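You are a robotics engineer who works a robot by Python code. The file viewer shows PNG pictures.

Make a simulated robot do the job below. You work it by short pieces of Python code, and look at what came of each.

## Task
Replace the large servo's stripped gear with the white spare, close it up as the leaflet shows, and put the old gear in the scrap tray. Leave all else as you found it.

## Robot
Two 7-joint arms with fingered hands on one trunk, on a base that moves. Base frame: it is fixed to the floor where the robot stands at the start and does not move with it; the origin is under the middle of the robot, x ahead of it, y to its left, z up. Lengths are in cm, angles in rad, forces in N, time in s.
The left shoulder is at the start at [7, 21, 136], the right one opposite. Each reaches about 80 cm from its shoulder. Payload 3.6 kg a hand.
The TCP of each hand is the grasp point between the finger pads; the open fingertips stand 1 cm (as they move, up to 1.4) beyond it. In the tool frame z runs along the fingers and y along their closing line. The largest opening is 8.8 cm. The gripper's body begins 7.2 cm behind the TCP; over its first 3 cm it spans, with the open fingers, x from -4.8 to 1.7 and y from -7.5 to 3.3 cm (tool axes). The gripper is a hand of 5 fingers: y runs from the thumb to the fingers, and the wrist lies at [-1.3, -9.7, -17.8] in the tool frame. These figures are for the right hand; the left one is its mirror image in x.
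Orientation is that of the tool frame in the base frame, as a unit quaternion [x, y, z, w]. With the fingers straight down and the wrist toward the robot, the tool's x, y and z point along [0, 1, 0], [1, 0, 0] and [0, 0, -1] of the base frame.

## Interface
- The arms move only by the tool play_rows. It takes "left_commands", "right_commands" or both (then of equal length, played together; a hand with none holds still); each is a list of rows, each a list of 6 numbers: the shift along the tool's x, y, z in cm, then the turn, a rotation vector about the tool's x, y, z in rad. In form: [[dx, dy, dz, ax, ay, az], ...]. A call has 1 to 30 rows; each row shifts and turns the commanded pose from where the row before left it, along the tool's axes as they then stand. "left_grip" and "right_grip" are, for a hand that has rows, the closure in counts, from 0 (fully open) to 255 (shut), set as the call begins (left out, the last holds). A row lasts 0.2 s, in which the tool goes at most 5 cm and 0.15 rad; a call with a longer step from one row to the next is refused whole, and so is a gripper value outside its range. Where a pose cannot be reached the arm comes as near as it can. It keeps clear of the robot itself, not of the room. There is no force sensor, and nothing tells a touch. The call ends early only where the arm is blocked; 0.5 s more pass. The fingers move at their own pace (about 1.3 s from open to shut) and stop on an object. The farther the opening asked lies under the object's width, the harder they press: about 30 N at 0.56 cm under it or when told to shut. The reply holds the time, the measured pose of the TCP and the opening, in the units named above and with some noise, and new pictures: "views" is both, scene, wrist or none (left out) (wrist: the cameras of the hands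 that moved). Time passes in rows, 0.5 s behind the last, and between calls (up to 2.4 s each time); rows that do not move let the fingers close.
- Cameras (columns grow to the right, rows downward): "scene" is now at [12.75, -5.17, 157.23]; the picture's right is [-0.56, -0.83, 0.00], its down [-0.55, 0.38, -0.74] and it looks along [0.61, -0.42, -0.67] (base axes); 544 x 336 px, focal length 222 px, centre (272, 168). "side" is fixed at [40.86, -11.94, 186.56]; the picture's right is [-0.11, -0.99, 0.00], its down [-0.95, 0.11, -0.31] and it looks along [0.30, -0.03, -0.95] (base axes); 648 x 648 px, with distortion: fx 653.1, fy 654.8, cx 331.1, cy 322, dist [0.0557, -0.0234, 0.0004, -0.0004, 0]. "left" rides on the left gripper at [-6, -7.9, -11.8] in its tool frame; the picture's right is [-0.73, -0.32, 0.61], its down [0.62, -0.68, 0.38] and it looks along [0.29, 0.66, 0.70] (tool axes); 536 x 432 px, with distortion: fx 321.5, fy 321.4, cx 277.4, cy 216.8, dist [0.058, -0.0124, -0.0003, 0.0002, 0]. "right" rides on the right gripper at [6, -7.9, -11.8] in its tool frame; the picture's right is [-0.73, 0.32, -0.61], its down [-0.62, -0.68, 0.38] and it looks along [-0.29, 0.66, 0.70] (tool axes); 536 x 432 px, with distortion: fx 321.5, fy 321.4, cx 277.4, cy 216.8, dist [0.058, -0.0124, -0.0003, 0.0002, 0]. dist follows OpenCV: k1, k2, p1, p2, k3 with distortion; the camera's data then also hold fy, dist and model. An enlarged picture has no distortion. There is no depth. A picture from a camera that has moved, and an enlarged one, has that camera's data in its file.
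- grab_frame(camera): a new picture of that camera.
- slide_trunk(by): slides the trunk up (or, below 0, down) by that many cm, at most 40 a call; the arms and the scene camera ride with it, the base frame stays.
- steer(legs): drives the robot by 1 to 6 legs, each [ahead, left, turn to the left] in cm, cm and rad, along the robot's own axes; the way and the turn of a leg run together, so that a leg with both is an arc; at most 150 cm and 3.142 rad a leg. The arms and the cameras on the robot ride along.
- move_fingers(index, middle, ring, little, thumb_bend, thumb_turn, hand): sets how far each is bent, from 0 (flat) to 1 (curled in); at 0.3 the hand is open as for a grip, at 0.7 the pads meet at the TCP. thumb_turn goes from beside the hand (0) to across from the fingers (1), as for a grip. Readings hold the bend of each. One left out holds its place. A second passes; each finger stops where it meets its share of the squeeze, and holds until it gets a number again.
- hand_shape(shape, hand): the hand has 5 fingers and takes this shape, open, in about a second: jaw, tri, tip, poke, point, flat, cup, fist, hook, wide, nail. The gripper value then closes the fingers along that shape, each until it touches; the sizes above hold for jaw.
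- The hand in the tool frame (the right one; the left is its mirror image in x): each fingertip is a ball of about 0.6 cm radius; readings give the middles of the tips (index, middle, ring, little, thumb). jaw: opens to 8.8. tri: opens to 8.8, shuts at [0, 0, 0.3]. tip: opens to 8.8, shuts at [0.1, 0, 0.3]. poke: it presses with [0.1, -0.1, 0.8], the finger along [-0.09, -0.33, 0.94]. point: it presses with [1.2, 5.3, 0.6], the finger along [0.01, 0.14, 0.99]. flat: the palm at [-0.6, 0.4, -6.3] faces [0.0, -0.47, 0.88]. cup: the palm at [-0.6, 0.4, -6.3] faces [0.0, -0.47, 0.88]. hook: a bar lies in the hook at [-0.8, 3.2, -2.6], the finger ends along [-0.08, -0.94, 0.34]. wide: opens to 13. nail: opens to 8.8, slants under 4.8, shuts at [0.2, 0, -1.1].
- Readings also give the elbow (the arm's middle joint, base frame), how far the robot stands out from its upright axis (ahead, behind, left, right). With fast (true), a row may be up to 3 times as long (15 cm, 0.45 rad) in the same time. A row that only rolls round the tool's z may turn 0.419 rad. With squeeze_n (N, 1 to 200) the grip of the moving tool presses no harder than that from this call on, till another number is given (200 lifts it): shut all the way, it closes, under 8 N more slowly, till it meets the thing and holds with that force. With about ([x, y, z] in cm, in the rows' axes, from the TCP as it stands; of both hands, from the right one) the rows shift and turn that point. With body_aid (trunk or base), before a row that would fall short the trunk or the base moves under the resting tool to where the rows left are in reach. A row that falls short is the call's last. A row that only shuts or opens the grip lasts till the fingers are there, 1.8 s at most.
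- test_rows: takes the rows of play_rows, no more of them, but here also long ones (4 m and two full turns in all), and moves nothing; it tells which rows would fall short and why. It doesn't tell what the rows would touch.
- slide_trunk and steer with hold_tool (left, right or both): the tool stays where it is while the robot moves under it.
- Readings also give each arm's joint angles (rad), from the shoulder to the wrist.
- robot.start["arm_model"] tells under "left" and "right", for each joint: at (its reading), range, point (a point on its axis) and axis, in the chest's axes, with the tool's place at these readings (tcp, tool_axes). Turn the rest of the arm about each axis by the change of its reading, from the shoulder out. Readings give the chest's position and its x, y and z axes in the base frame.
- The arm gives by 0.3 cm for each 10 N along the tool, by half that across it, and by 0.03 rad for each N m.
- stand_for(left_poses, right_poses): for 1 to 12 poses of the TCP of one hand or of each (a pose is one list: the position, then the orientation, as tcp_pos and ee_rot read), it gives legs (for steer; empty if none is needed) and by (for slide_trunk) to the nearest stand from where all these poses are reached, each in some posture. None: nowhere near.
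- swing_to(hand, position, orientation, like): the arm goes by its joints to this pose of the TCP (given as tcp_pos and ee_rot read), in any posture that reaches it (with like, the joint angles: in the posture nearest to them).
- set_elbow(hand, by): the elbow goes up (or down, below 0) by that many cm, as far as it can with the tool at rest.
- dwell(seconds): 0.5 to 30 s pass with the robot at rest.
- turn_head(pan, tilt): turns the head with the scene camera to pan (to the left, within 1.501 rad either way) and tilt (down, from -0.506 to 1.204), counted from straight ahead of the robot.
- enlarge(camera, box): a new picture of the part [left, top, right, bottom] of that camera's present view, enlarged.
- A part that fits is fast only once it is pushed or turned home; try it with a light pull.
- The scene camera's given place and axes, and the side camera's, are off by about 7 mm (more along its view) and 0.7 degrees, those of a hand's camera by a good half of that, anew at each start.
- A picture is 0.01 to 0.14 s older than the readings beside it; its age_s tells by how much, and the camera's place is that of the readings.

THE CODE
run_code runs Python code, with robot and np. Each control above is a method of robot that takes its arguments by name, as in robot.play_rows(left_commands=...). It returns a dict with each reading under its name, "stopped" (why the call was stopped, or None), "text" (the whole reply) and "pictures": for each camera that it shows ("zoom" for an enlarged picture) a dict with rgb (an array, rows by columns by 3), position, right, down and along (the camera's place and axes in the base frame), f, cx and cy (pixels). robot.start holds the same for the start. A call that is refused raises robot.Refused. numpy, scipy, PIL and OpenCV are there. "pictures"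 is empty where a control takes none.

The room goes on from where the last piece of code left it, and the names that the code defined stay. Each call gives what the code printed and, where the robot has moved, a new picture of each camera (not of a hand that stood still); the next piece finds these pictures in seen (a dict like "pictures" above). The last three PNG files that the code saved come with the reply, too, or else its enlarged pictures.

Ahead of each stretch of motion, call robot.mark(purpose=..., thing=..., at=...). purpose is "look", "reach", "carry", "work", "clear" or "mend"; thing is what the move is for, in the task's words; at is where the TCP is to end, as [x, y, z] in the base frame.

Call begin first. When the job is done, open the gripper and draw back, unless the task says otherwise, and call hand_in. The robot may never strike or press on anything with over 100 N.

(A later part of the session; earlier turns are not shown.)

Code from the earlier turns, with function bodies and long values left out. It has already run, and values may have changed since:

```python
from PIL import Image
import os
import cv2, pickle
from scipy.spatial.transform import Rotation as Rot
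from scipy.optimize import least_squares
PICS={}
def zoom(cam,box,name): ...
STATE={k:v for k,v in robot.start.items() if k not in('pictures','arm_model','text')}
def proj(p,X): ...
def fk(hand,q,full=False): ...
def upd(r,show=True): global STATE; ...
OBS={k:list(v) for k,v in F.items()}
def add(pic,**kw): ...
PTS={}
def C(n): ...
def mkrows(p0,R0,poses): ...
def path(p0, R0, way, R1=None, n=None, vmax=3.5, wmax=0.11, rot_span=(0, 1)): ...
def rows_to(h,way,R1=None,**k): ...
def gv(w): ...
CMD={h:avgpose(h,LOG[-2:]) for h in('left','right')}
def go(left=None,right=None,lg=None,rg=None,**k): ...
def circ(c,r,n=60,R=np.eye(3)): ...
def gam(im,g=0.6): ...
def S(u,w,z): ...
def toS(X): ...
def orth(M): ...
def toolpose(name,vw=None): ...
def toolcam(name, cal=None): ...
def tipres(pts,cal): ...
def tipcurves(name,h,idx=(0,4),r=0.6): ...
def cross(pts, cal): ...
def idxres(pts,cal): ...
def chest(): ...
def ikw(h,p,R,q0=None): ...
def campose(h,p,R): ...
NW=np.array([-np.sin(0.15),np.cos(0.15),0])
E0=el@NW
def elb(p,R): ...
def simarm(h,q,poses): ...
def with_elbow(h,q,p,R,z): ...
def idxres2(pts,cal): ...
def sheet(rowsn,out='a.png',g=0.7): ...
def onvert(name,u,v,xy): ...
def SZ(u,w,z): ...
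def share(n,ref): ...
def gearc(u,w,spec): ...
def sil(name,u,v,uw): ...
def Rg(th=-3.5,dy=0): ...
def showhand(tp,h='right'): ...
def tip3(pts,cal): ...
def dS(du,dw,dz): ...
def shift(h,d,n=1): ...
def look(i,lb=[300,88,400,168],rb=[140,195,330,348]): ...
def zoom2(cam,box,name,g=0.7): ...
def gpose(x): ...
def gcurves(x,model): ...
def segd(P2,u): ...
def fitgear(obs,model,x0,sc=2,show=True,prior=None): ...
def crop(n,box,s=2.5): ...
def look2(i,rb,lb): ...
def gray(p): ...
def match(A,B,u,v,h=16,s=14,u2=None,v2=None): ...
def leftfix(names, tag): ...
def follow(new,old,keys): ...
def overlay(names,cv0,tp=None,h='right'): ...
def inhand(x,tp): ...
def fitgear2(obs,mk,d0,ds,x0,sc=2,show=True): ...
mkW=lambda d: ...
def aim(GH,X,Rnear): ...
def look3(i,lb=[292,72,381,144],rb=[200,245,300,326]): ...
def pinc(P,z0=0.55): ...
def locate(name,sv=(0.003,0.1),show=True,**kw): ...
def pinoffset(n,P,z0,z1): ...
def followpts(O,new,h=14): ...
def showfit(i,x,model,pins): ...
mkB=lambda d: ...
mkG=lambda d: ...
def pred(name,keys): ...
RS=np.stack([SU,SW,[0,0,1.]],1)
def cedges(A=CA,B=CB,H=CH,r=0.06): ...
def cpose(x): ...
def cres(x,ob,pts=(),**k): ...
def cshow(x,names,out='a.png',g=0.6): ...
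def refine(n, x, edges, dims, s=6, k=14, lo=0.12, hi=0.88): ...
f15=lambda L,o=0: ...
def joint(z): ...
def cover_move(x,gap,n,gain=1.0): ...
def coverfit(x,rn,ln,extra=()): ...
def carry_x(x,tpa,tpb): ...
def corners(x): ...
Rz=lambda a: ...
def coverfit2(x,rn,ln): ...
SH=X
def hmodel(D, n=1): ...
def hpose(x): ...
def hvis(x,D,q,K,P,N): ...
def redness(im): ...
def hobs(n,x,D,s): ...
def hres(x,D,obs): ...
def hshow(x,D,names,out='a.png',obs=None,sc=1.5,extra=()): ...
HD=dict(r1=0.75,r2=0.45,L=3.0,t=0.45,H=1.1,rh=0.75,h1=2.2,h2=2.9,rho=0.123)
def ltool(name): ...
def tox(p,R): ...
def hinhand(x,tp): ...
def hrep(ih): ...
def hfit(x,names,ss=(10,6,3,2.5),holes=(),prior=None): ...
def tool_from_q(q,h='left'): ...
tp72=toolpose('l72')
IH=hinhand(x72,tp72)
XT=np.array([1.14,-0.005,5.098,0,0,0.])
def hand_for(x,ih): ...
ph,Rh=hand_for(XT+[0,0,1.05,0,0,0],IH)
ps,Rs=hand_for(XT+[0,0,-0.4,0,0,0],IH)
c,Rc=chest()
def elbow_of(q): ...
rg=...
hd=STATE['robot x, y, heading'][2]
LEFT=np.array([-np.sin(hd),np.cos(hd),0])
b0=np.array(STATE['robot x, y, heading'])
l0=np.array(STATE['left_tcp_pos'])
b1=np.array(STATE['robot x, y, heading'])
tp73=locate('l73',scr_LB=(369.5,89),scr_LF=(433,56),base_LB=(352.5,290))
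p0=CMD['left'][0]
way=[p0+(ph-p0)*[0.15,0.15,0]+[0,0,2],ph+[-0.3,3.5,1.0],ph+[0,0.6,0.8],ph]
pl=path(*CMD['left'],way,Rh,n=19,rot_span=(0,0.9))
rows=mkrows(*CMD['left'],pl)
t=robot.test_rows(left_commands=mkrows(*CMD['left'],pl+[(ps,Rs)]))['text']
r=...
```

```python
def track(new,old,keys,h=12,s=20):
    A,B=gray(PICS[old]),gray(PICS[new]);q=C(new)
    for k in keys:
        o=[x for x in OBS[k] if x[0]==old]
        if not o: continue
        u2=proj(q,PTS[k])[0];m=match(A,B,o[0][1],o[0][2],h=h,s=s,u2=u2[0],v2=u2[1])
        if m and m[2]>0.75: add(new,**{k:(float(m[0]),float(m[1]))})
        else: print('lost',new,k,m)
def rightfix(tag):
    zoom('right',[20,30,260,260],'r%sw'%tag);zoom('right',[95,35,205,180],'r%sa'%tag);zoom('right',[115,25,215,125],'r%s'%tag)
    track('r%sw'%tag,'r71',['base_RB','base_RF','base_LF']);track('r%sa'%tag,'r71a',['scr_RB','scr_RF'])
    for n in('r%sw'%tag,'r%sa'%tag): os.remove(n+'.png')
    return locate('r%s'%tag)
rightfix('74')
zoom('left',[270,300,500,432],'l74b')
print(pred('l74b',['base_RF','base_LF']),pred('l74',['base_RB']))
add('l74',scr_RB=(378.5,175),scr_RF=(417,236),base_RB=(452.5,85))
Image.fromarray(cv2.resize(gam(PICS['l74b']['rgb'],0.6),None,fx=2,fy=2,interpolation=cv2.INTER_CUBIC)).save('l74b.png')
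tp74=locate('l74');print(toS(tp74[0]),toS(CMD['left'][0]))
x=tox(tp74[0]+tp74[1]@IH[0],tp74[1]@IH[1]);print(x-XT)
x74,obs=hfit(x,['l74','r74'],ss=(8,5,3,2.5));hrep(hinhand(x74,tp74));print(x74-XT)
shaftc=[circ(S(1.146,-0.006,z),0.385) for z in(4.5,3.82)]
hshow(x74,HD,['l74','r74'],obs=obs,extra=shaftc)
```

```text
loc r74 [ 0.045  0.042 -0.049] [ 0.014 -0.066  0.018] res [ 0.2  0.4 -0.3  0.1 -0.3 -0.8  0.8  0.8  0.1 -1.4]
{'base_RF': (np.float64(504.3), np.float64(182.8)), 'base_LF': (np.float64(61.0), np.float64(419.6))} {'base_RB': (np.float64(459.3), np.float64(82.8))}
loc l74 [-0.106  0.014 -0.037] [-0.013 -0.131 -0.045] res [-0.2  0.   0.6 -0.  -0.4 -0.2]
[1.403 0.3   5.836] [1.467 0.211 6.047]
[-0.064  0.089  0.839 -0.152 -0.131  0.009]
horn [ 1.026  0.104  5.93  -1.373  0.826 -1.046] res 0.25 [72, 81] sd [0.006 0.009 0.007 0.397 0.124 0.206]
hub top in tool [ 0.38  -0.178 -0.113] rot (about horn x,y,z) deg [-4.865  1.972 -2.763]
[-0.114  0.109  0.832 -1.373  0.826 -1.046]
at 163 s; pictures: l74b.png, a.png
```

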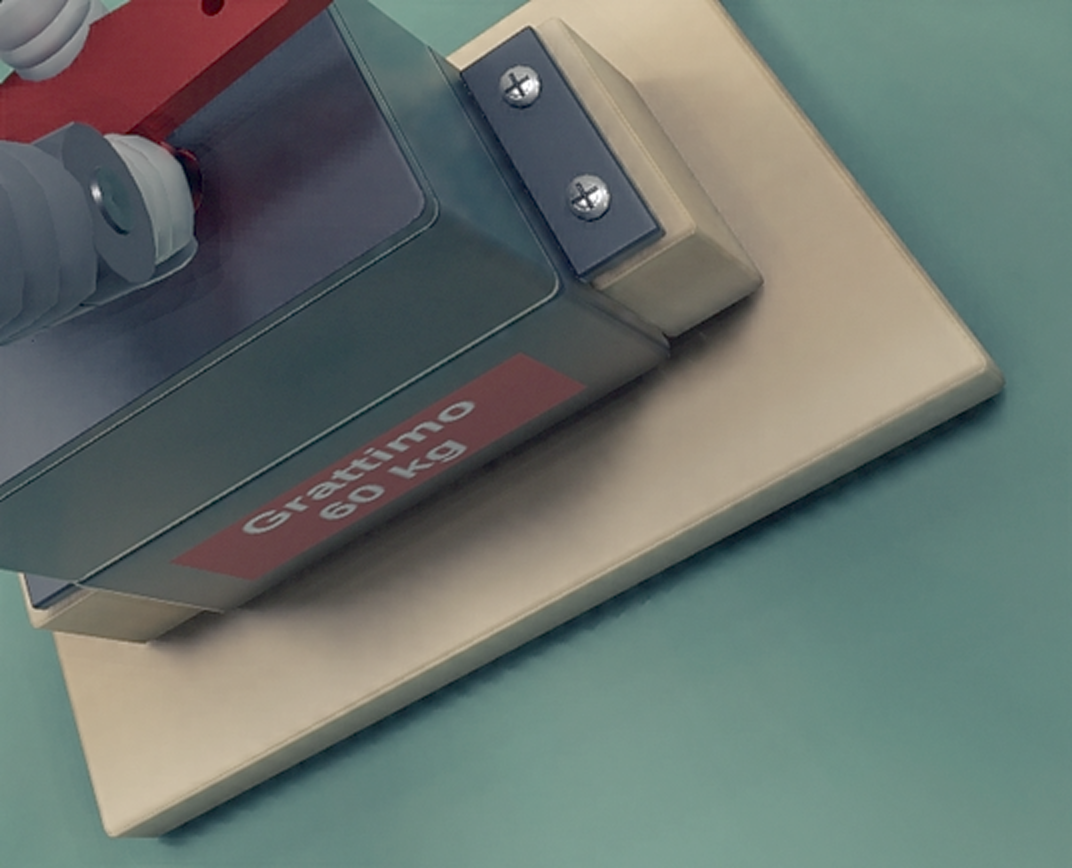

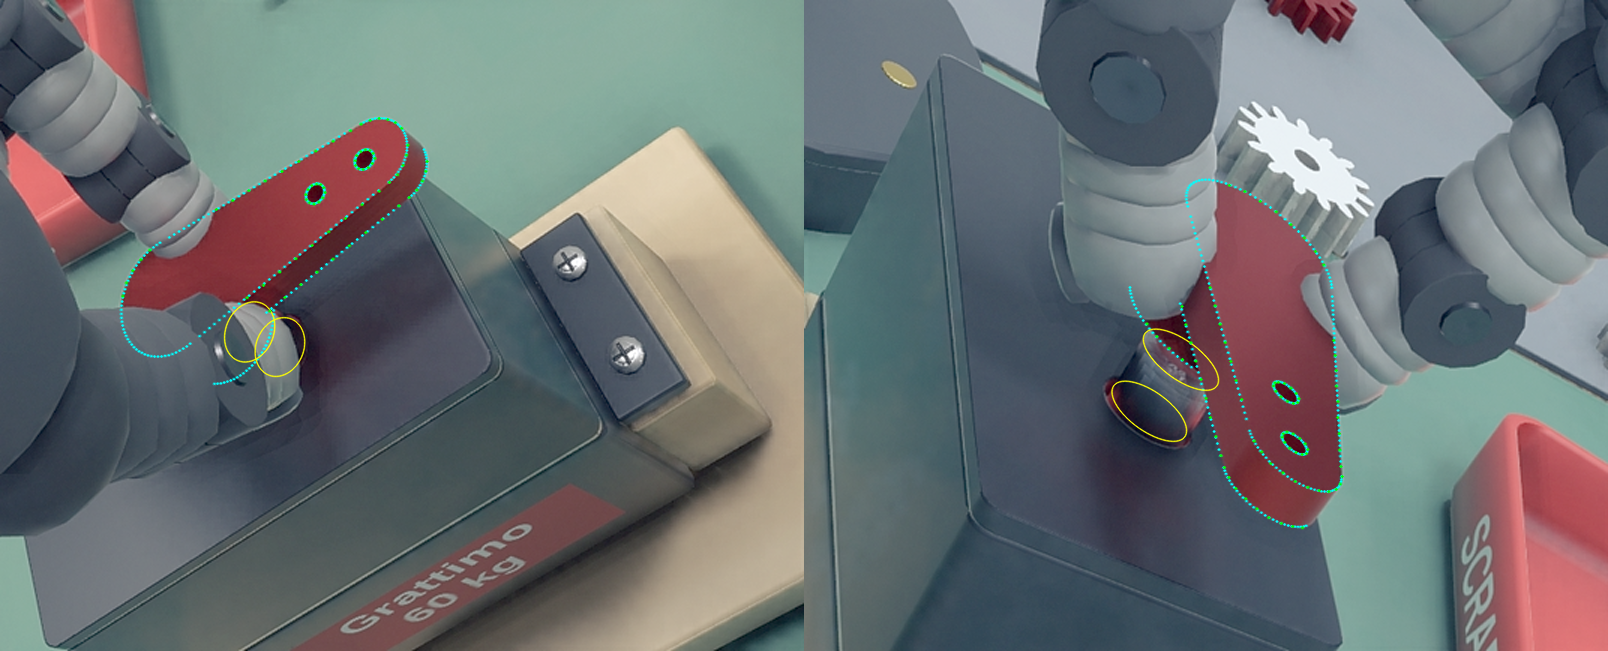

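```python
add('l74b',base_RF=(992/2,365/2),base_LF=(114/2,835/2));tp74=locate('l74')
x74,obs=hfit(x74,['l74','r74'],ss=(3,2.5));IH=hinhand(x74,tp74);hrep(IH)
def hubbot(x): p,R=hpose(x);return toS(p+R@[0,0,-1.1])
print('hub bottom - shaft top',hubbot(x74)-toS(SH))
def horn_move(x,xt,n,gain=1.0):
    pc,Rc_=hpose(x);pt,Rt=hpose(xt);dR=Rt@Rc_.T
    p0,R0=CMD['left'];p1=pt+dR@(p0-pc);d=(p1-p0)@RS;d[:2]*=gain
    print('move',d,np.degrees(Rot.from_matrix(dR).as_rotvec())@RS)
    return rows_to('left',[p0+RS@d],dR@R0,n=n)
r=go(left=horn_move(x74,XT+[0,0,0.74,0,0,0],2,gain=0.8))
def hornlook(tag,x):
    rightfix(tag)
    zoom('left',[235,205,440,370],'l'+tag);zoom('left',[270,300,500,432],'l%sb'%tag);os.remove('l%sb.png'%tag)
    track('l'+tag,'l74',['scr_RB','scr_RF','base_RB']);track('l%sb'%tag,'l74b',['base_RF','base_LF'])
    tp=locate('l'+tag);print('tcp',toS(tp[0]),'cmd',toS(CMD['left'][0]))
    x=tox(tp[0]+tp[1]@IH[0],tp[1]@IH[1]) if x is None else x
    x,obs=hfit(x,['l'+tag,'r'+tag],ss=(8,5,3,2.5));hrep(hinhand(x,tp));print('rel seat',x-XT,'hub bottom - shaft top',hubbot(x)-toS(SH))
    hshow(x,HD,['l'+tag,'r'+tag],obs=obs,extra=shaftc)
    return x,tp
x75,tp75=hornlook('75',None)
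```

```text
loc l74 [ 0.003  0.07  -0.026] [-0.035 -0.179  0.034] res [ 0.  -0.5  1.  -0.2 -0.8  0.6 -0.3 -0.2 -0.6  0.9]
horn [ 1.02   0.115  5.925 -0.966  0.776 -1.026] res 0.26 [71, 81] sd [0.006 0.011 0.007 0.452 0.129 0.233]
hub top in tool [ 0.405 -0.136 -0.02 ] rot (about horn x,y,z) deg [-4.421  1.8   -2.754]
hub bottom - shaft top [-0.141  0.103  0.227]
move [ 0.093 -0.091 -0.08 ] [ 0.966 -0.776  1.026]
left t 163.8 tcp [65.68 -9.43 90.12] yaw 11.77 meas-cmd [ 0.084  0.049 -0.053] [ 0.047 -0.04   0.187] w 0.6
   q [0.009, -0.019, -0.813, 1.709, -0.553, -1.239, 0.935] tips [[-0.11, 0.75, 0.37], [0.78, -0.22, -4.98], [2.07, -0.24, -5.51], [3.07, -0.44, -6.05], [-0.04, -1.16, 0.24]] bend [0.67, 1.0, 1.0, 1.0, 0.64, 1.0]
["left joints allow a turn about the tool's z of: [4.363, -0.175]"]
loc r75 [ 0.044  0.046 -0.042] [ 0.012 -0.069  0.021] res [ 0.2  0.4 -0.3  0.1 -0.4 -0.8  0.7  0.8  0.  -1.4]
loc l75 [ 0.168  0.105 -0.084] [-0.049 -0.011  0.039] res [-0.  -0.4  1.1 -0.2 -1.1  1.  -0.  -0.1 -1.   0.5]
tcp [1.482 0.185 5.936] cmd [1.56  0.12  5.968]
horn [ 1.079  0.035  5.928 -0.026  0.076  0.123] res 0.27 [71, 83] sd [0.006 0.012 0.008 0.443 0.14  0.247]
hub top in tool [ 0.41  -0.13  -0.015] rot (about horn x,y,z) deg [-4.609  1.846 -2.697]
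rel seat [-0.061  0.04   0.83  -0.026  0.076  0.123] hub bottom - shaft top [-0.069  0.04   0.229]
at 164 s; pictures: scene, side, a.png
```

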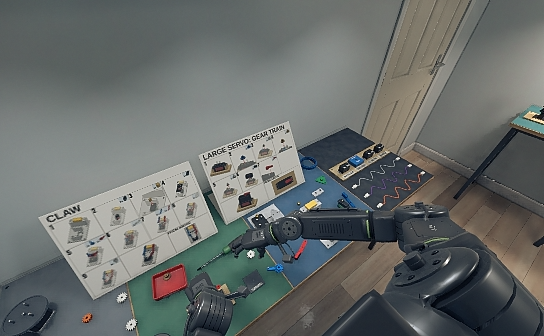

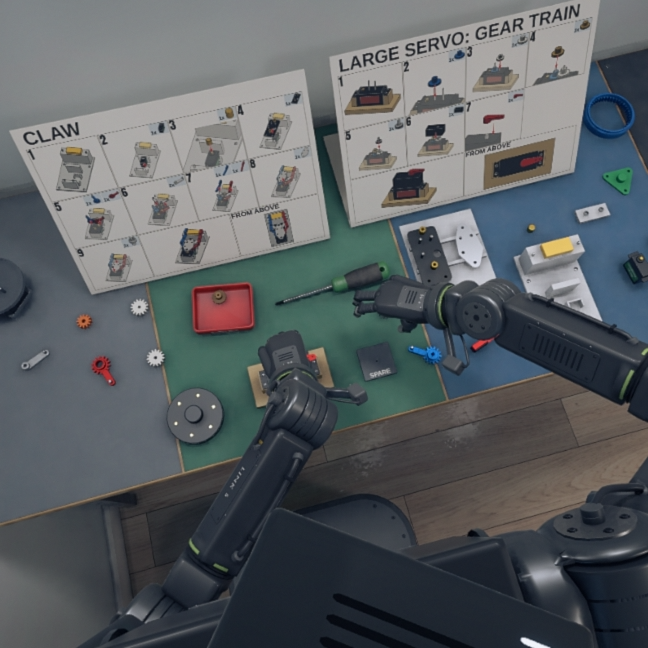

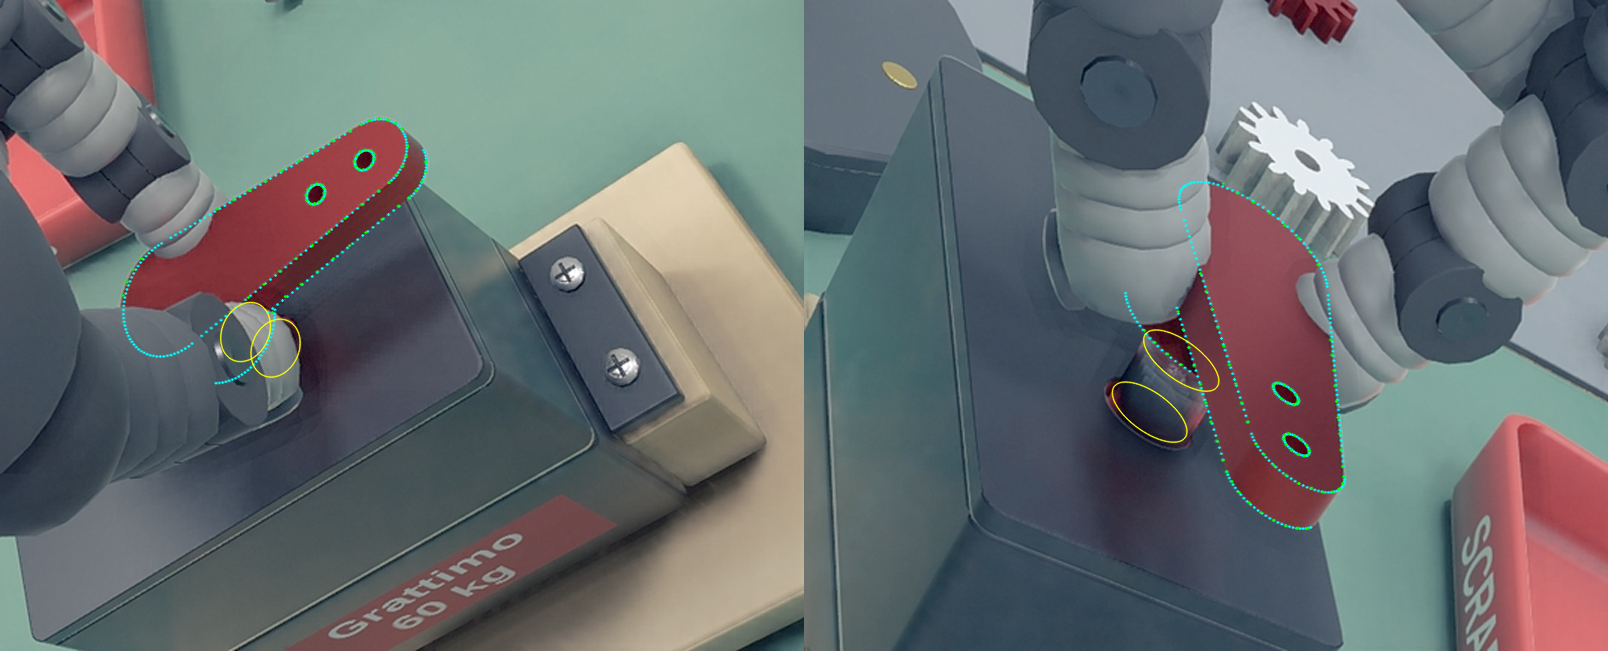

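```python
IH=hinhand(x75,tp75)
p0,R0=CMD['left']
poses=[(p0+dS(0.04,-0.03,-0.08),R0),(p0+dS(0.045,-0.035,-0.22),R0),(p0+dS(0.045,-0.035,-0.38),R0),(p0+dS(0.045,-0.035,-0.52),R0)]
r=go(left=mkrows(p0,R0,poses))
x76,tp76=hornlook('76',None)
```

```text
left t 165.0 tcp [65.64 -9.49 89.56] yaw 11.78 meas-cmd [ 0.071  0.039 -0.093] [-0.114 -0.056  0.181] w 0.6
   q [0.007, -0.021, -0.815, 1.689, -0.56, -1.223, 0.948] tips [[-0.11, 0.75, 0.37], [0.78, -0.22, -4.98], [2.07, -0.24, -5.51], [3.07, -0.44, -6.05], [-0.04, -1.16, 0.24]] bend [0.67, 1.0, 1.0, 1.0, 0.64, 1.0]
["left joints allow a turn about the tool's z of: [4.363, -0.175]"]
loc r76 [ 0.047  0.049 -0.043] [ 0.006 -0.065  0.017] res [ 0.2  0.4 -0.3  0.  -0.3 -0.8  0.8  0.8  0.1 -1.4]
loc l76 [ 0.027  0.145 -0.106] [-0.102 -0.125  0.002] res [-0.  -0.2  1.  -0.2 -1.1  0.8  0.2 -0.4 -0.8  0.6]
tcp [1.561 0.167 5.38 ] cmd [1.605 0.085 5.448]
horn [ 1.171 -0.009  5.394  0.39   0.234  0.57 ] res 0.25 [72, 82] sd [0.006 0.01  0.007 0.456 0.121 0.223]
hub top in tool [ 0.397 -0.154 -0.039] rot (about horn x,y,z) deg [-4.151  1.954 -2.373]
rel seat [ 0.031 -0.004  0.296  0.39   0.234  0.57 ] hub bottom - shaft top [ 0.02   0.005 -0.304]
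at 165 s; pictures: scene, left, side, a.png
```

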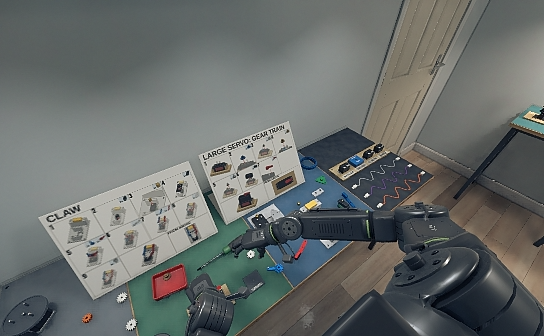

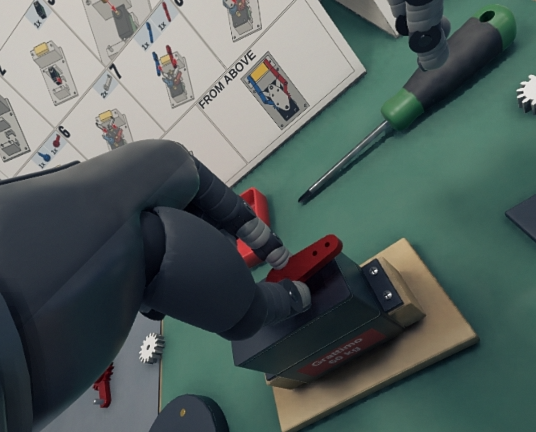

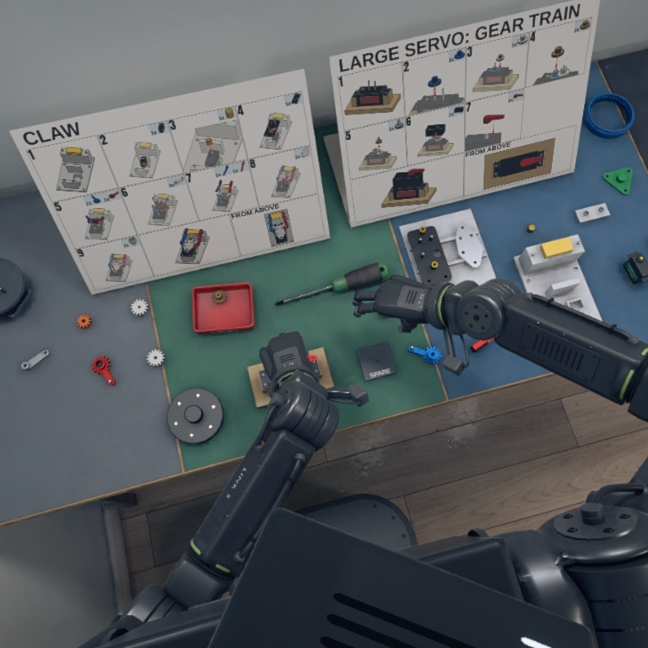

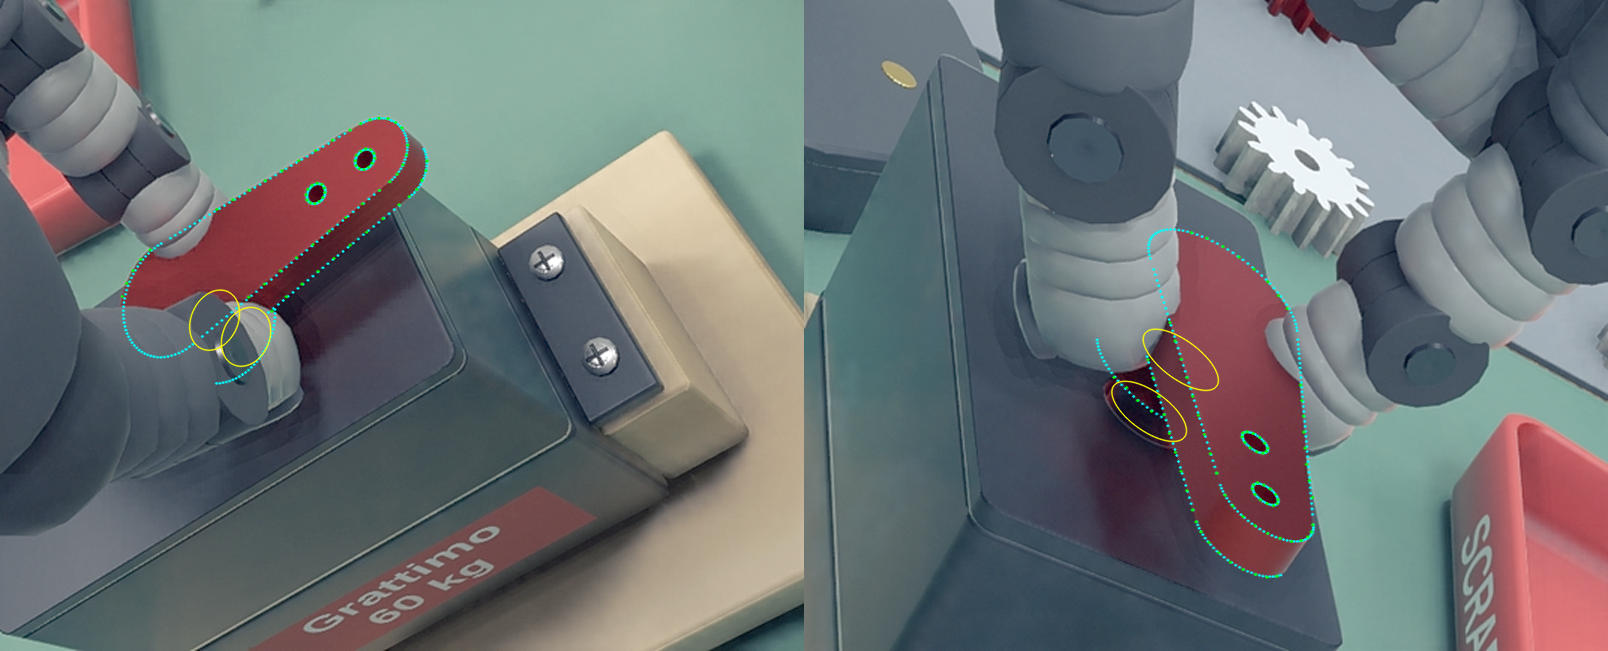

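```python
IH=hinhand(x76,tp76)
p0,R0=CMD['left'];R1=Rz(-0.4)@R0
robot.mark(purpose='work',thing='servo horn',at=[float(x) for x in p0+[0,0,-0.6]])
poses=[(p0+dS(-0.02,0,-0.12),R1),(p0+dS(-0.03,0,-0.3),R1),(p0+dS(-0.03,0,-0.48),R1),(p0+dS(-0.03,0,-0.6),R1)]
r=go(left=mkrows(p0,R0,poses))
x77,tp77=hornlook('77',XT+[0,0,0.05,0,0,0])
```

```text
left t 166.0 tcp [65.64 -9.51 89.26] yaw 11.28 meas-cmd [ 0.076 -0.01   0.207] [0.052 0.115 0.102] w 0.6
   q [0.007, -0.016, -0.813, 1.677, -0.557, -1.206, 0.948] tips [[-0.11, 0.75, 0.37], [0.78, -0.22, -4.98], [2.07, -0.24, -5.51], [3.07, -0.44, -6.05], [-0.1, -1.18, 0.25]] bend [0.67, 1.0, 1.0, 1.0, 0.64, 1.0]
["left joints allow a turn about the tool's z of: [4.363, -0.175]"]
loc r77 [ 0.045  0.039 -0.049] [ 0.01  -0.059  0.013] res [ 0.2  0.4 -0.4  0.  -0.2 -0.8  0.8  0.9  0.2 -1.3]
loc l77 [ 0.097  0.088 -0.081] [-0.049 -0.089  0.027] res [ 0.1 -0.3  1.1 -0.2 -1.1  0.7 -0.2 -0.2 -1.   0.6]
tcp [1.466 0.144 4.925] cmd [1.575 0.085 4.848]
horn [ 1.131 -0.01   5.027  0.506  0.444  1.359] res 0.5 [72, 81] sd [0.007 0.011 0.007 0.536 0.116 0.247]
hub top in tool [ 0.337 -0.131 -0.124] rot (about horn x,y,z) deg [-4.015  2.307 -1.078]
rel seat [-0.009 -0.005 -0.071  0.506  0.444  1.359] hub bottom - shaft top [-0.024  0.006 -0.672]
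at 166 s; pictures: scene, left, side, a.png
```

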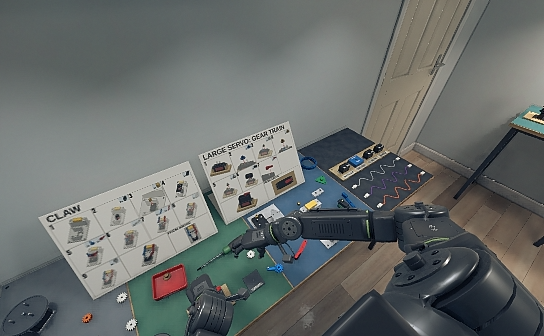

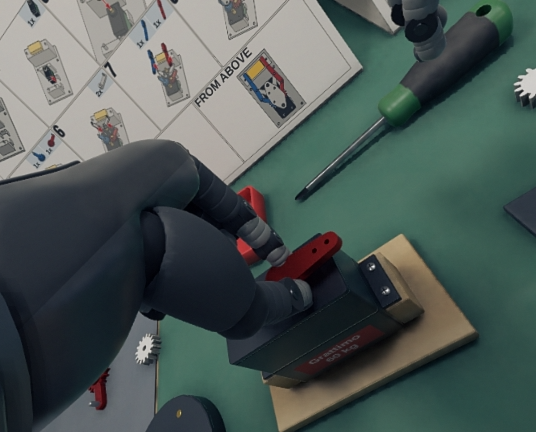

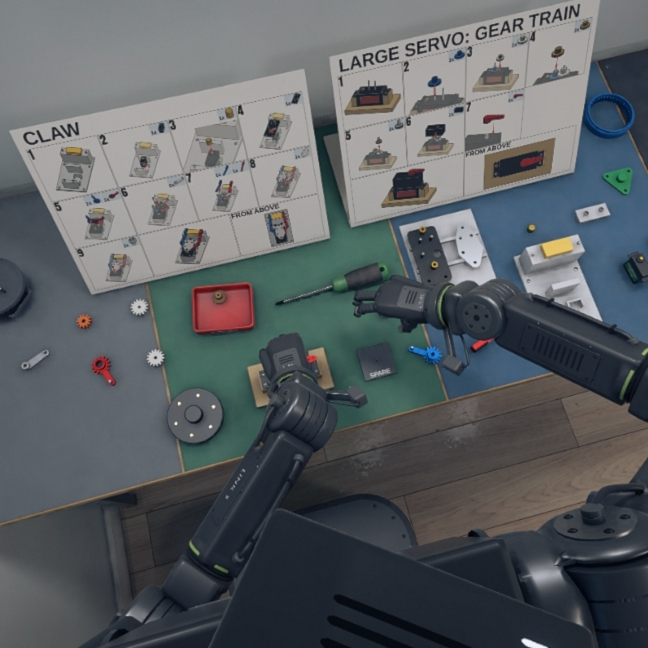

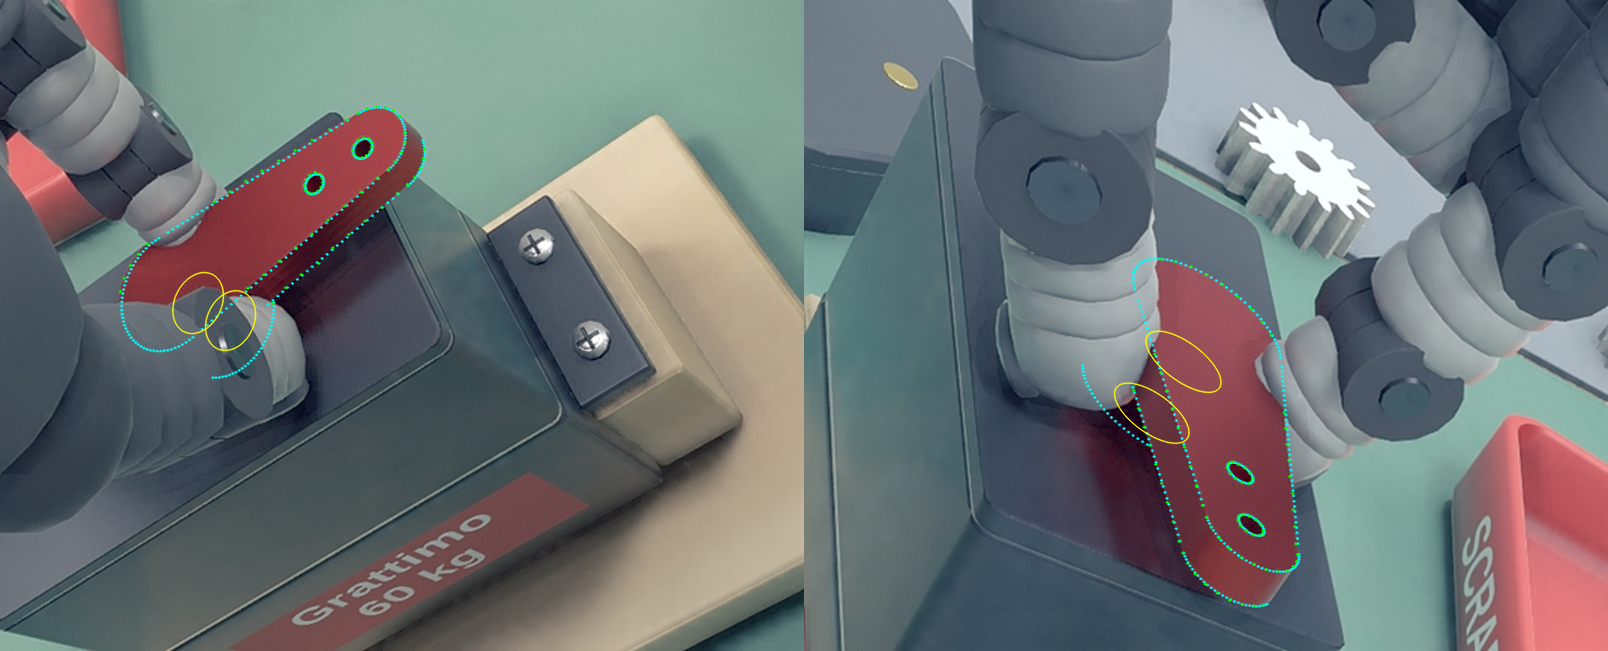

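```python
p0,R0=CMD['left'];R1=Rz(-0.5)@R0
poses=[(p0+[0,0,-0.12],R1),(p0+[0,0,-0.22],R1),(p0+[0,0,-0.22],R1),(p0+[0,0,0.0],R1),(p0+[0,0,0.25],R1),(p0+[0,0,0.42],R1)]
r=go(left=mkrows(p0,R0,poses))
x78,tp78=hornlook('78',XT+[0,0,0.0,0,0,0])
```

```text
left t 167.6 tcp [65.67 -9.43 89.25] yaw 10.8 meas-cmd [ 0.106  0.07  -0.223] [-0.089  0.094  0.112] w 0.61
   q [0.009, -0.014, -0.813, 1.682, -0.55, -1.206, 0.937] tips [[-0.11, 0.75, 0.37], [0.78, -0.22, -4.98], [2.07, -0.24, -5.51], [3.07, -0.44, -6.05], [-0.26, -1.16, 0.19]] bend [0.67, 1.0, 1.0, 1.0, 0.64, 1.0]
["left joints allow a turn about the tool's z of: [4.363, -0.175]"]
loc r78 [ 0.045  0.049 -0.053] [ 0.014 -0.07   0.015] res [ 0.2  0.4 -0.3  0.1 -0.4 -0.9  0.7  0.7  0.1 -1.4]
lost l78b base_LF None
loc l78 [ 0.023  0.053 -0.108] [-0.031 -0.017 -0.007] res [-0.3 -0.1  0.7 -0.3 -0.5  1.3 -0.  -0.3]
tcp [1.493 0.185 4.907] cmd [1.575 0.085 5.268]
horn [ 1.191 -0.025  5.043  0.561  1.384  3.131] res 0.27 [71, 79] sd [0.006 0.01  0.007 0.461 0.129 0.222]
hub top in tool [ 0.304 -0.188 -0.162] rot (about horn x,y,z) deg [-3.94   3.336  1.137]
rel seat [ 0.051 -0.02  -0.055  0.561  1.384  3.131] hub bottom - shaft top [ 0.018 -0.009 -0.655]
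at 168 s; pictures: scene, side, a.png
```

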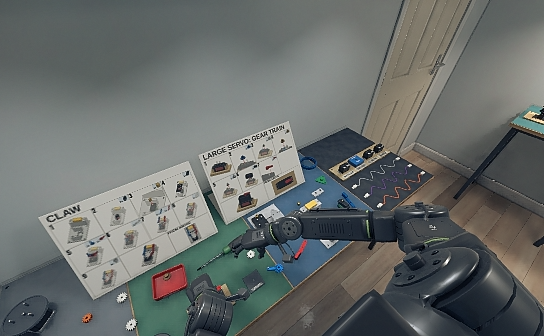

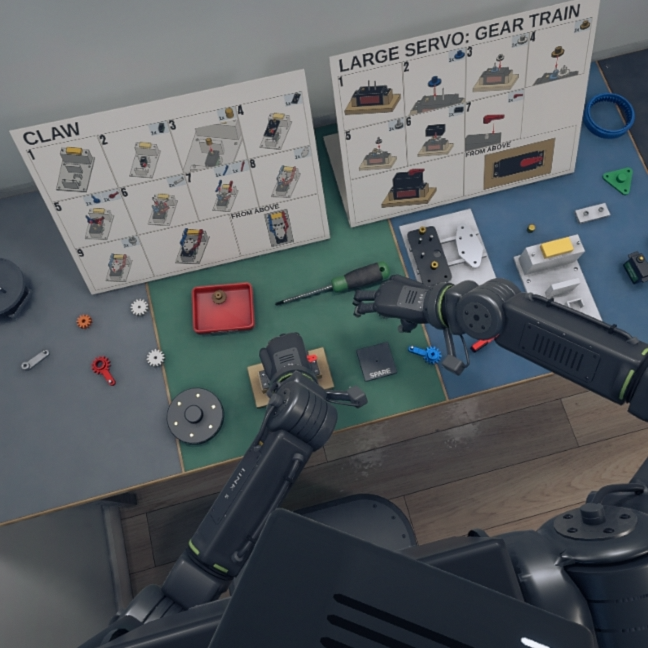

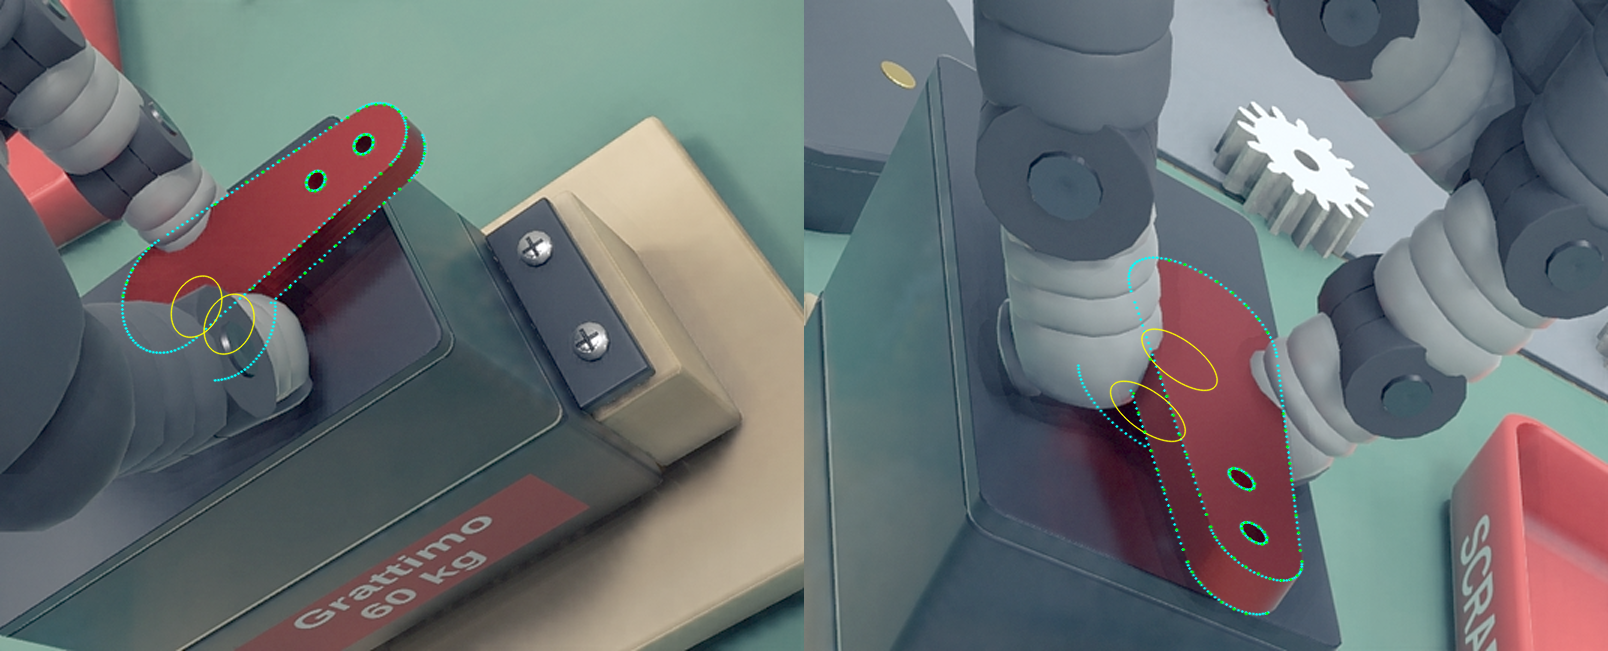

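```python
p0,R0=CMD['left'];ax=S(1.12,0,0);poses=[]
for f in(0.35,0.8,1.0):
    Q=Rz(-3.0*f);p=ax+Q@(p0-ax)+dS(-0.05,0,-0.25)*f;poses.append((p,Q@R0))
r=go(left=mkrows(p0,R0,poses))
x79,tp79=hornlook('79',XT+[0,0,-0.03,0,0.5,0.5])
```

```text
left t 168.7 tcp [65.53 -9.52 89.06] yaw 7.62 meas-cmd [-0.003 -0.062 -0.163] [ 0.218 -0.089 -0.048] w 0.62
   q [0.016, 0.01, -0.82, 1.693, -0.508, -1.182, 0.895] tips [[-0.11, 0.75, 0.37], [0.78, -0.22, -4.98], [2.07, -0.24, -5.51], [3.07, -0.44, -6.05], [-0.26, -1.16, 0.19]] bend [0.67, 1.0, 1.0, 1.0, 0.64, 1.0]
["left joints allow a turn about the tool's z of: [4.189, -0.349]"]
loc r79 [ 0.044  0.046 -0.039] [ 0.01  -0.069  0.019] res [ 0.2  0.4 -0.3  0.  -0.3 -0.8  0.7  0.8  0.1 -1.4]
lost l79b base_LF None
loc l79 [ 0.064 -0.083 -0.055] [0.074 0.027 0.046] res [-0.4 -0.1  0.7 -0.3 -0.2  0.7 -0.4 -0.3]
tcp [1.472 0.166 4.854] cmd [1.528 0.061 5.018]
horn [ 1.17  -0.028  5.031  0.518  0.929  1.39 ] res 0.26 [72, 81] sd [0.006 0.009 0.006 0.425 0.112 0.195]
hub top in tool [ 0.291 -0.185 -0.202] rot (about horn x,y,z) deg [-4.059  2.9    2.476]
rel seat [ 0.03  -0.023 -0.067  0.518  0.929  1.39 ] hub bottom - shaft top [ 0.006 -0.012 -0.667]
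at 169 s; pictures: scene, left, side, a.png
```

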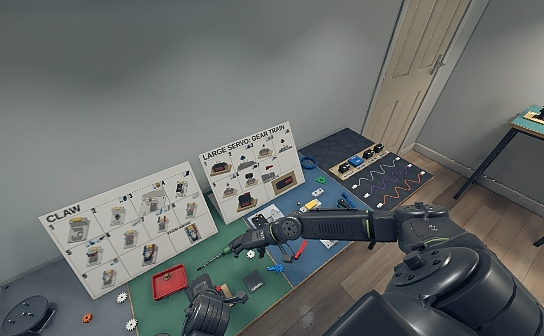

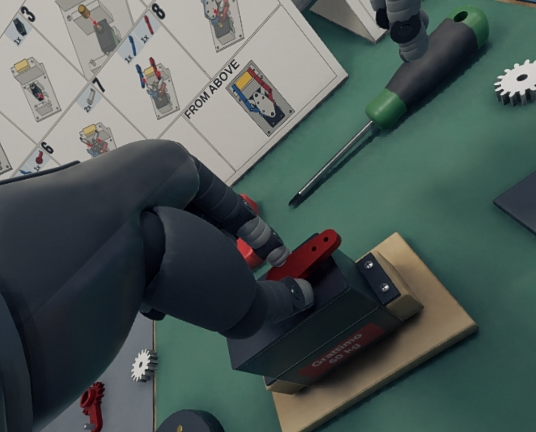

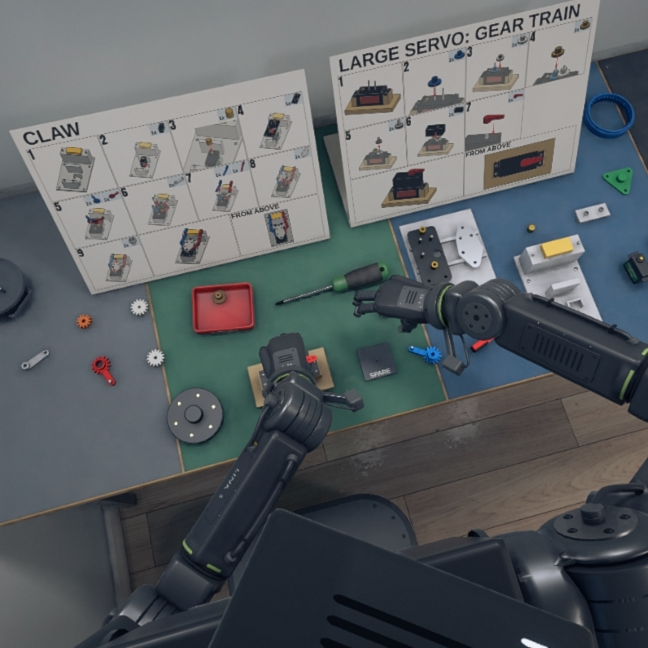

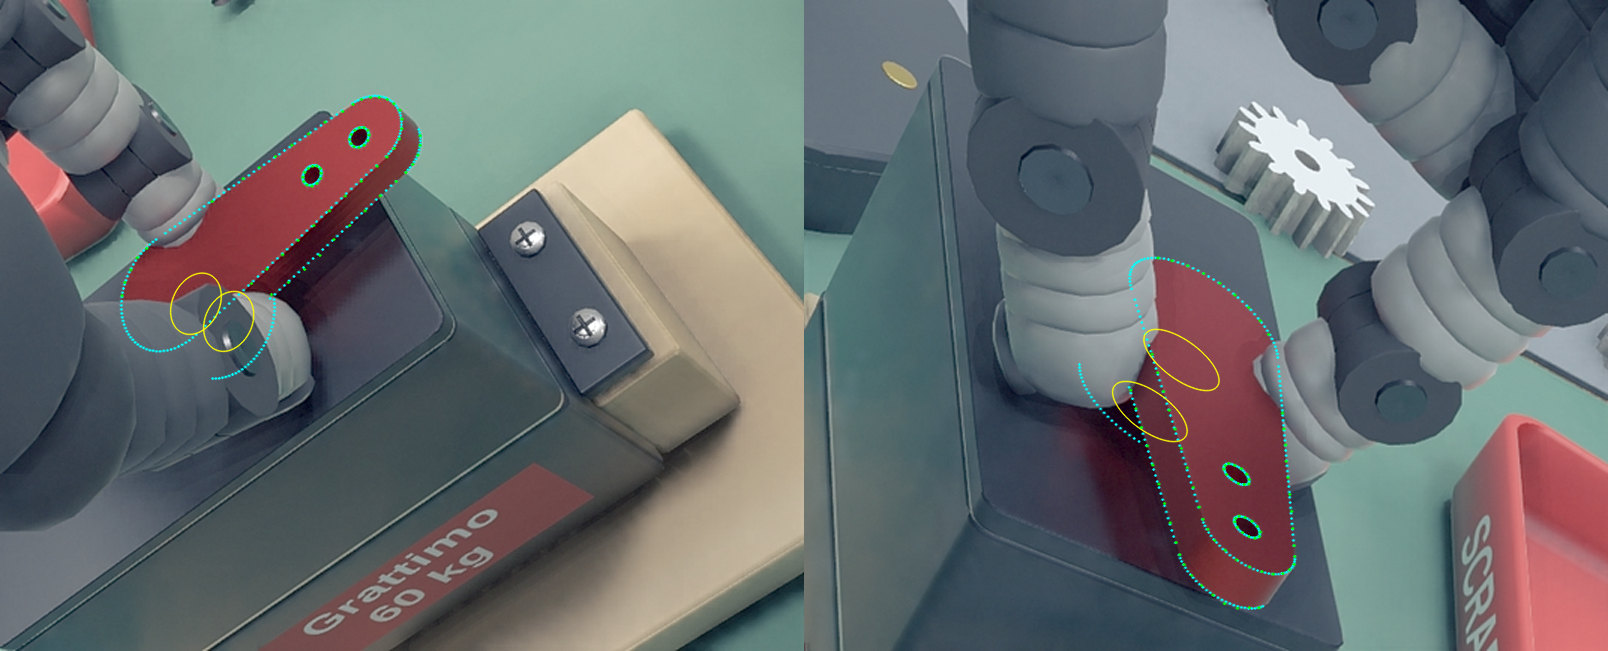

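```python
PL=np.array([57,6,98.])
robot.mark(purpose='clear',thing='servo horn',at=[float(x) for x in PL])
r=go(left=[[0]*6],lg=gv(4.2))
x80,tp80=hornlook('80',x79)
```

```text
left t 170.6 tcp [65.51 -9.43 88.97] yaw 7.54 meas-cmd [-0.023  0.028 -0.253] [ 0.136 -0.011 -0.138] w 4.31
   q [0.016, 0.01, -0.82, 1.691, -0.508, -1.18, 0.895] tips [[0.03, 2.66, 0.31], [0.7, -0.28, -3.95], [2.11, -0.48, -4.75], [2.97, -0.74, -5.2], [0.04, -2.76, 0.19]] bend [0.51, 0.93, 0.95, 0.96, 0.5, 1.0]
["left joints allow a turn about the tool's z of: [4.189, -0.349]"]
loc r80 [ 0.093  0.079 -0.056] [ 0.011 -0.1    0.027] res [-0.   0.5  0.5  0.4 -0.5  0.  -0.2 -0.1 -0.2 -0.8 -0.1 -0.8  0.7  0.8  0.8  0.7 -0.  -1.1  0.2 -1.1]
lost l80b base_LF None
loc l80 [-0.047  0.011 -0.06 ] [ 0.008 -0.089 -0.076] res [-0.1 -0.1  0.9  0.  -0.5  0.3 -0.5 -0.2]
tcp [1.446 0.152 4.798] cmd [1.528 0.061 5.018]
horn [1.109 0.021 5.039 0.085 0.295 1.331] res 0.24 [92, 95] sd [0.005 0.005 0.006 0.304 0.107 0.122]
hub top in tool [ 0.326 -0.118 -0.262] rot (about horn x,y,z) deg [-4.411  2.292  2.543]
rel seat [-0.031  0.026 -0.059  0.085  0.295  1.331] hub bottom - shaft top [-0.043  0.028 -0.66 ]
at 171 s; pictures: scene, left, side, a.png
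```

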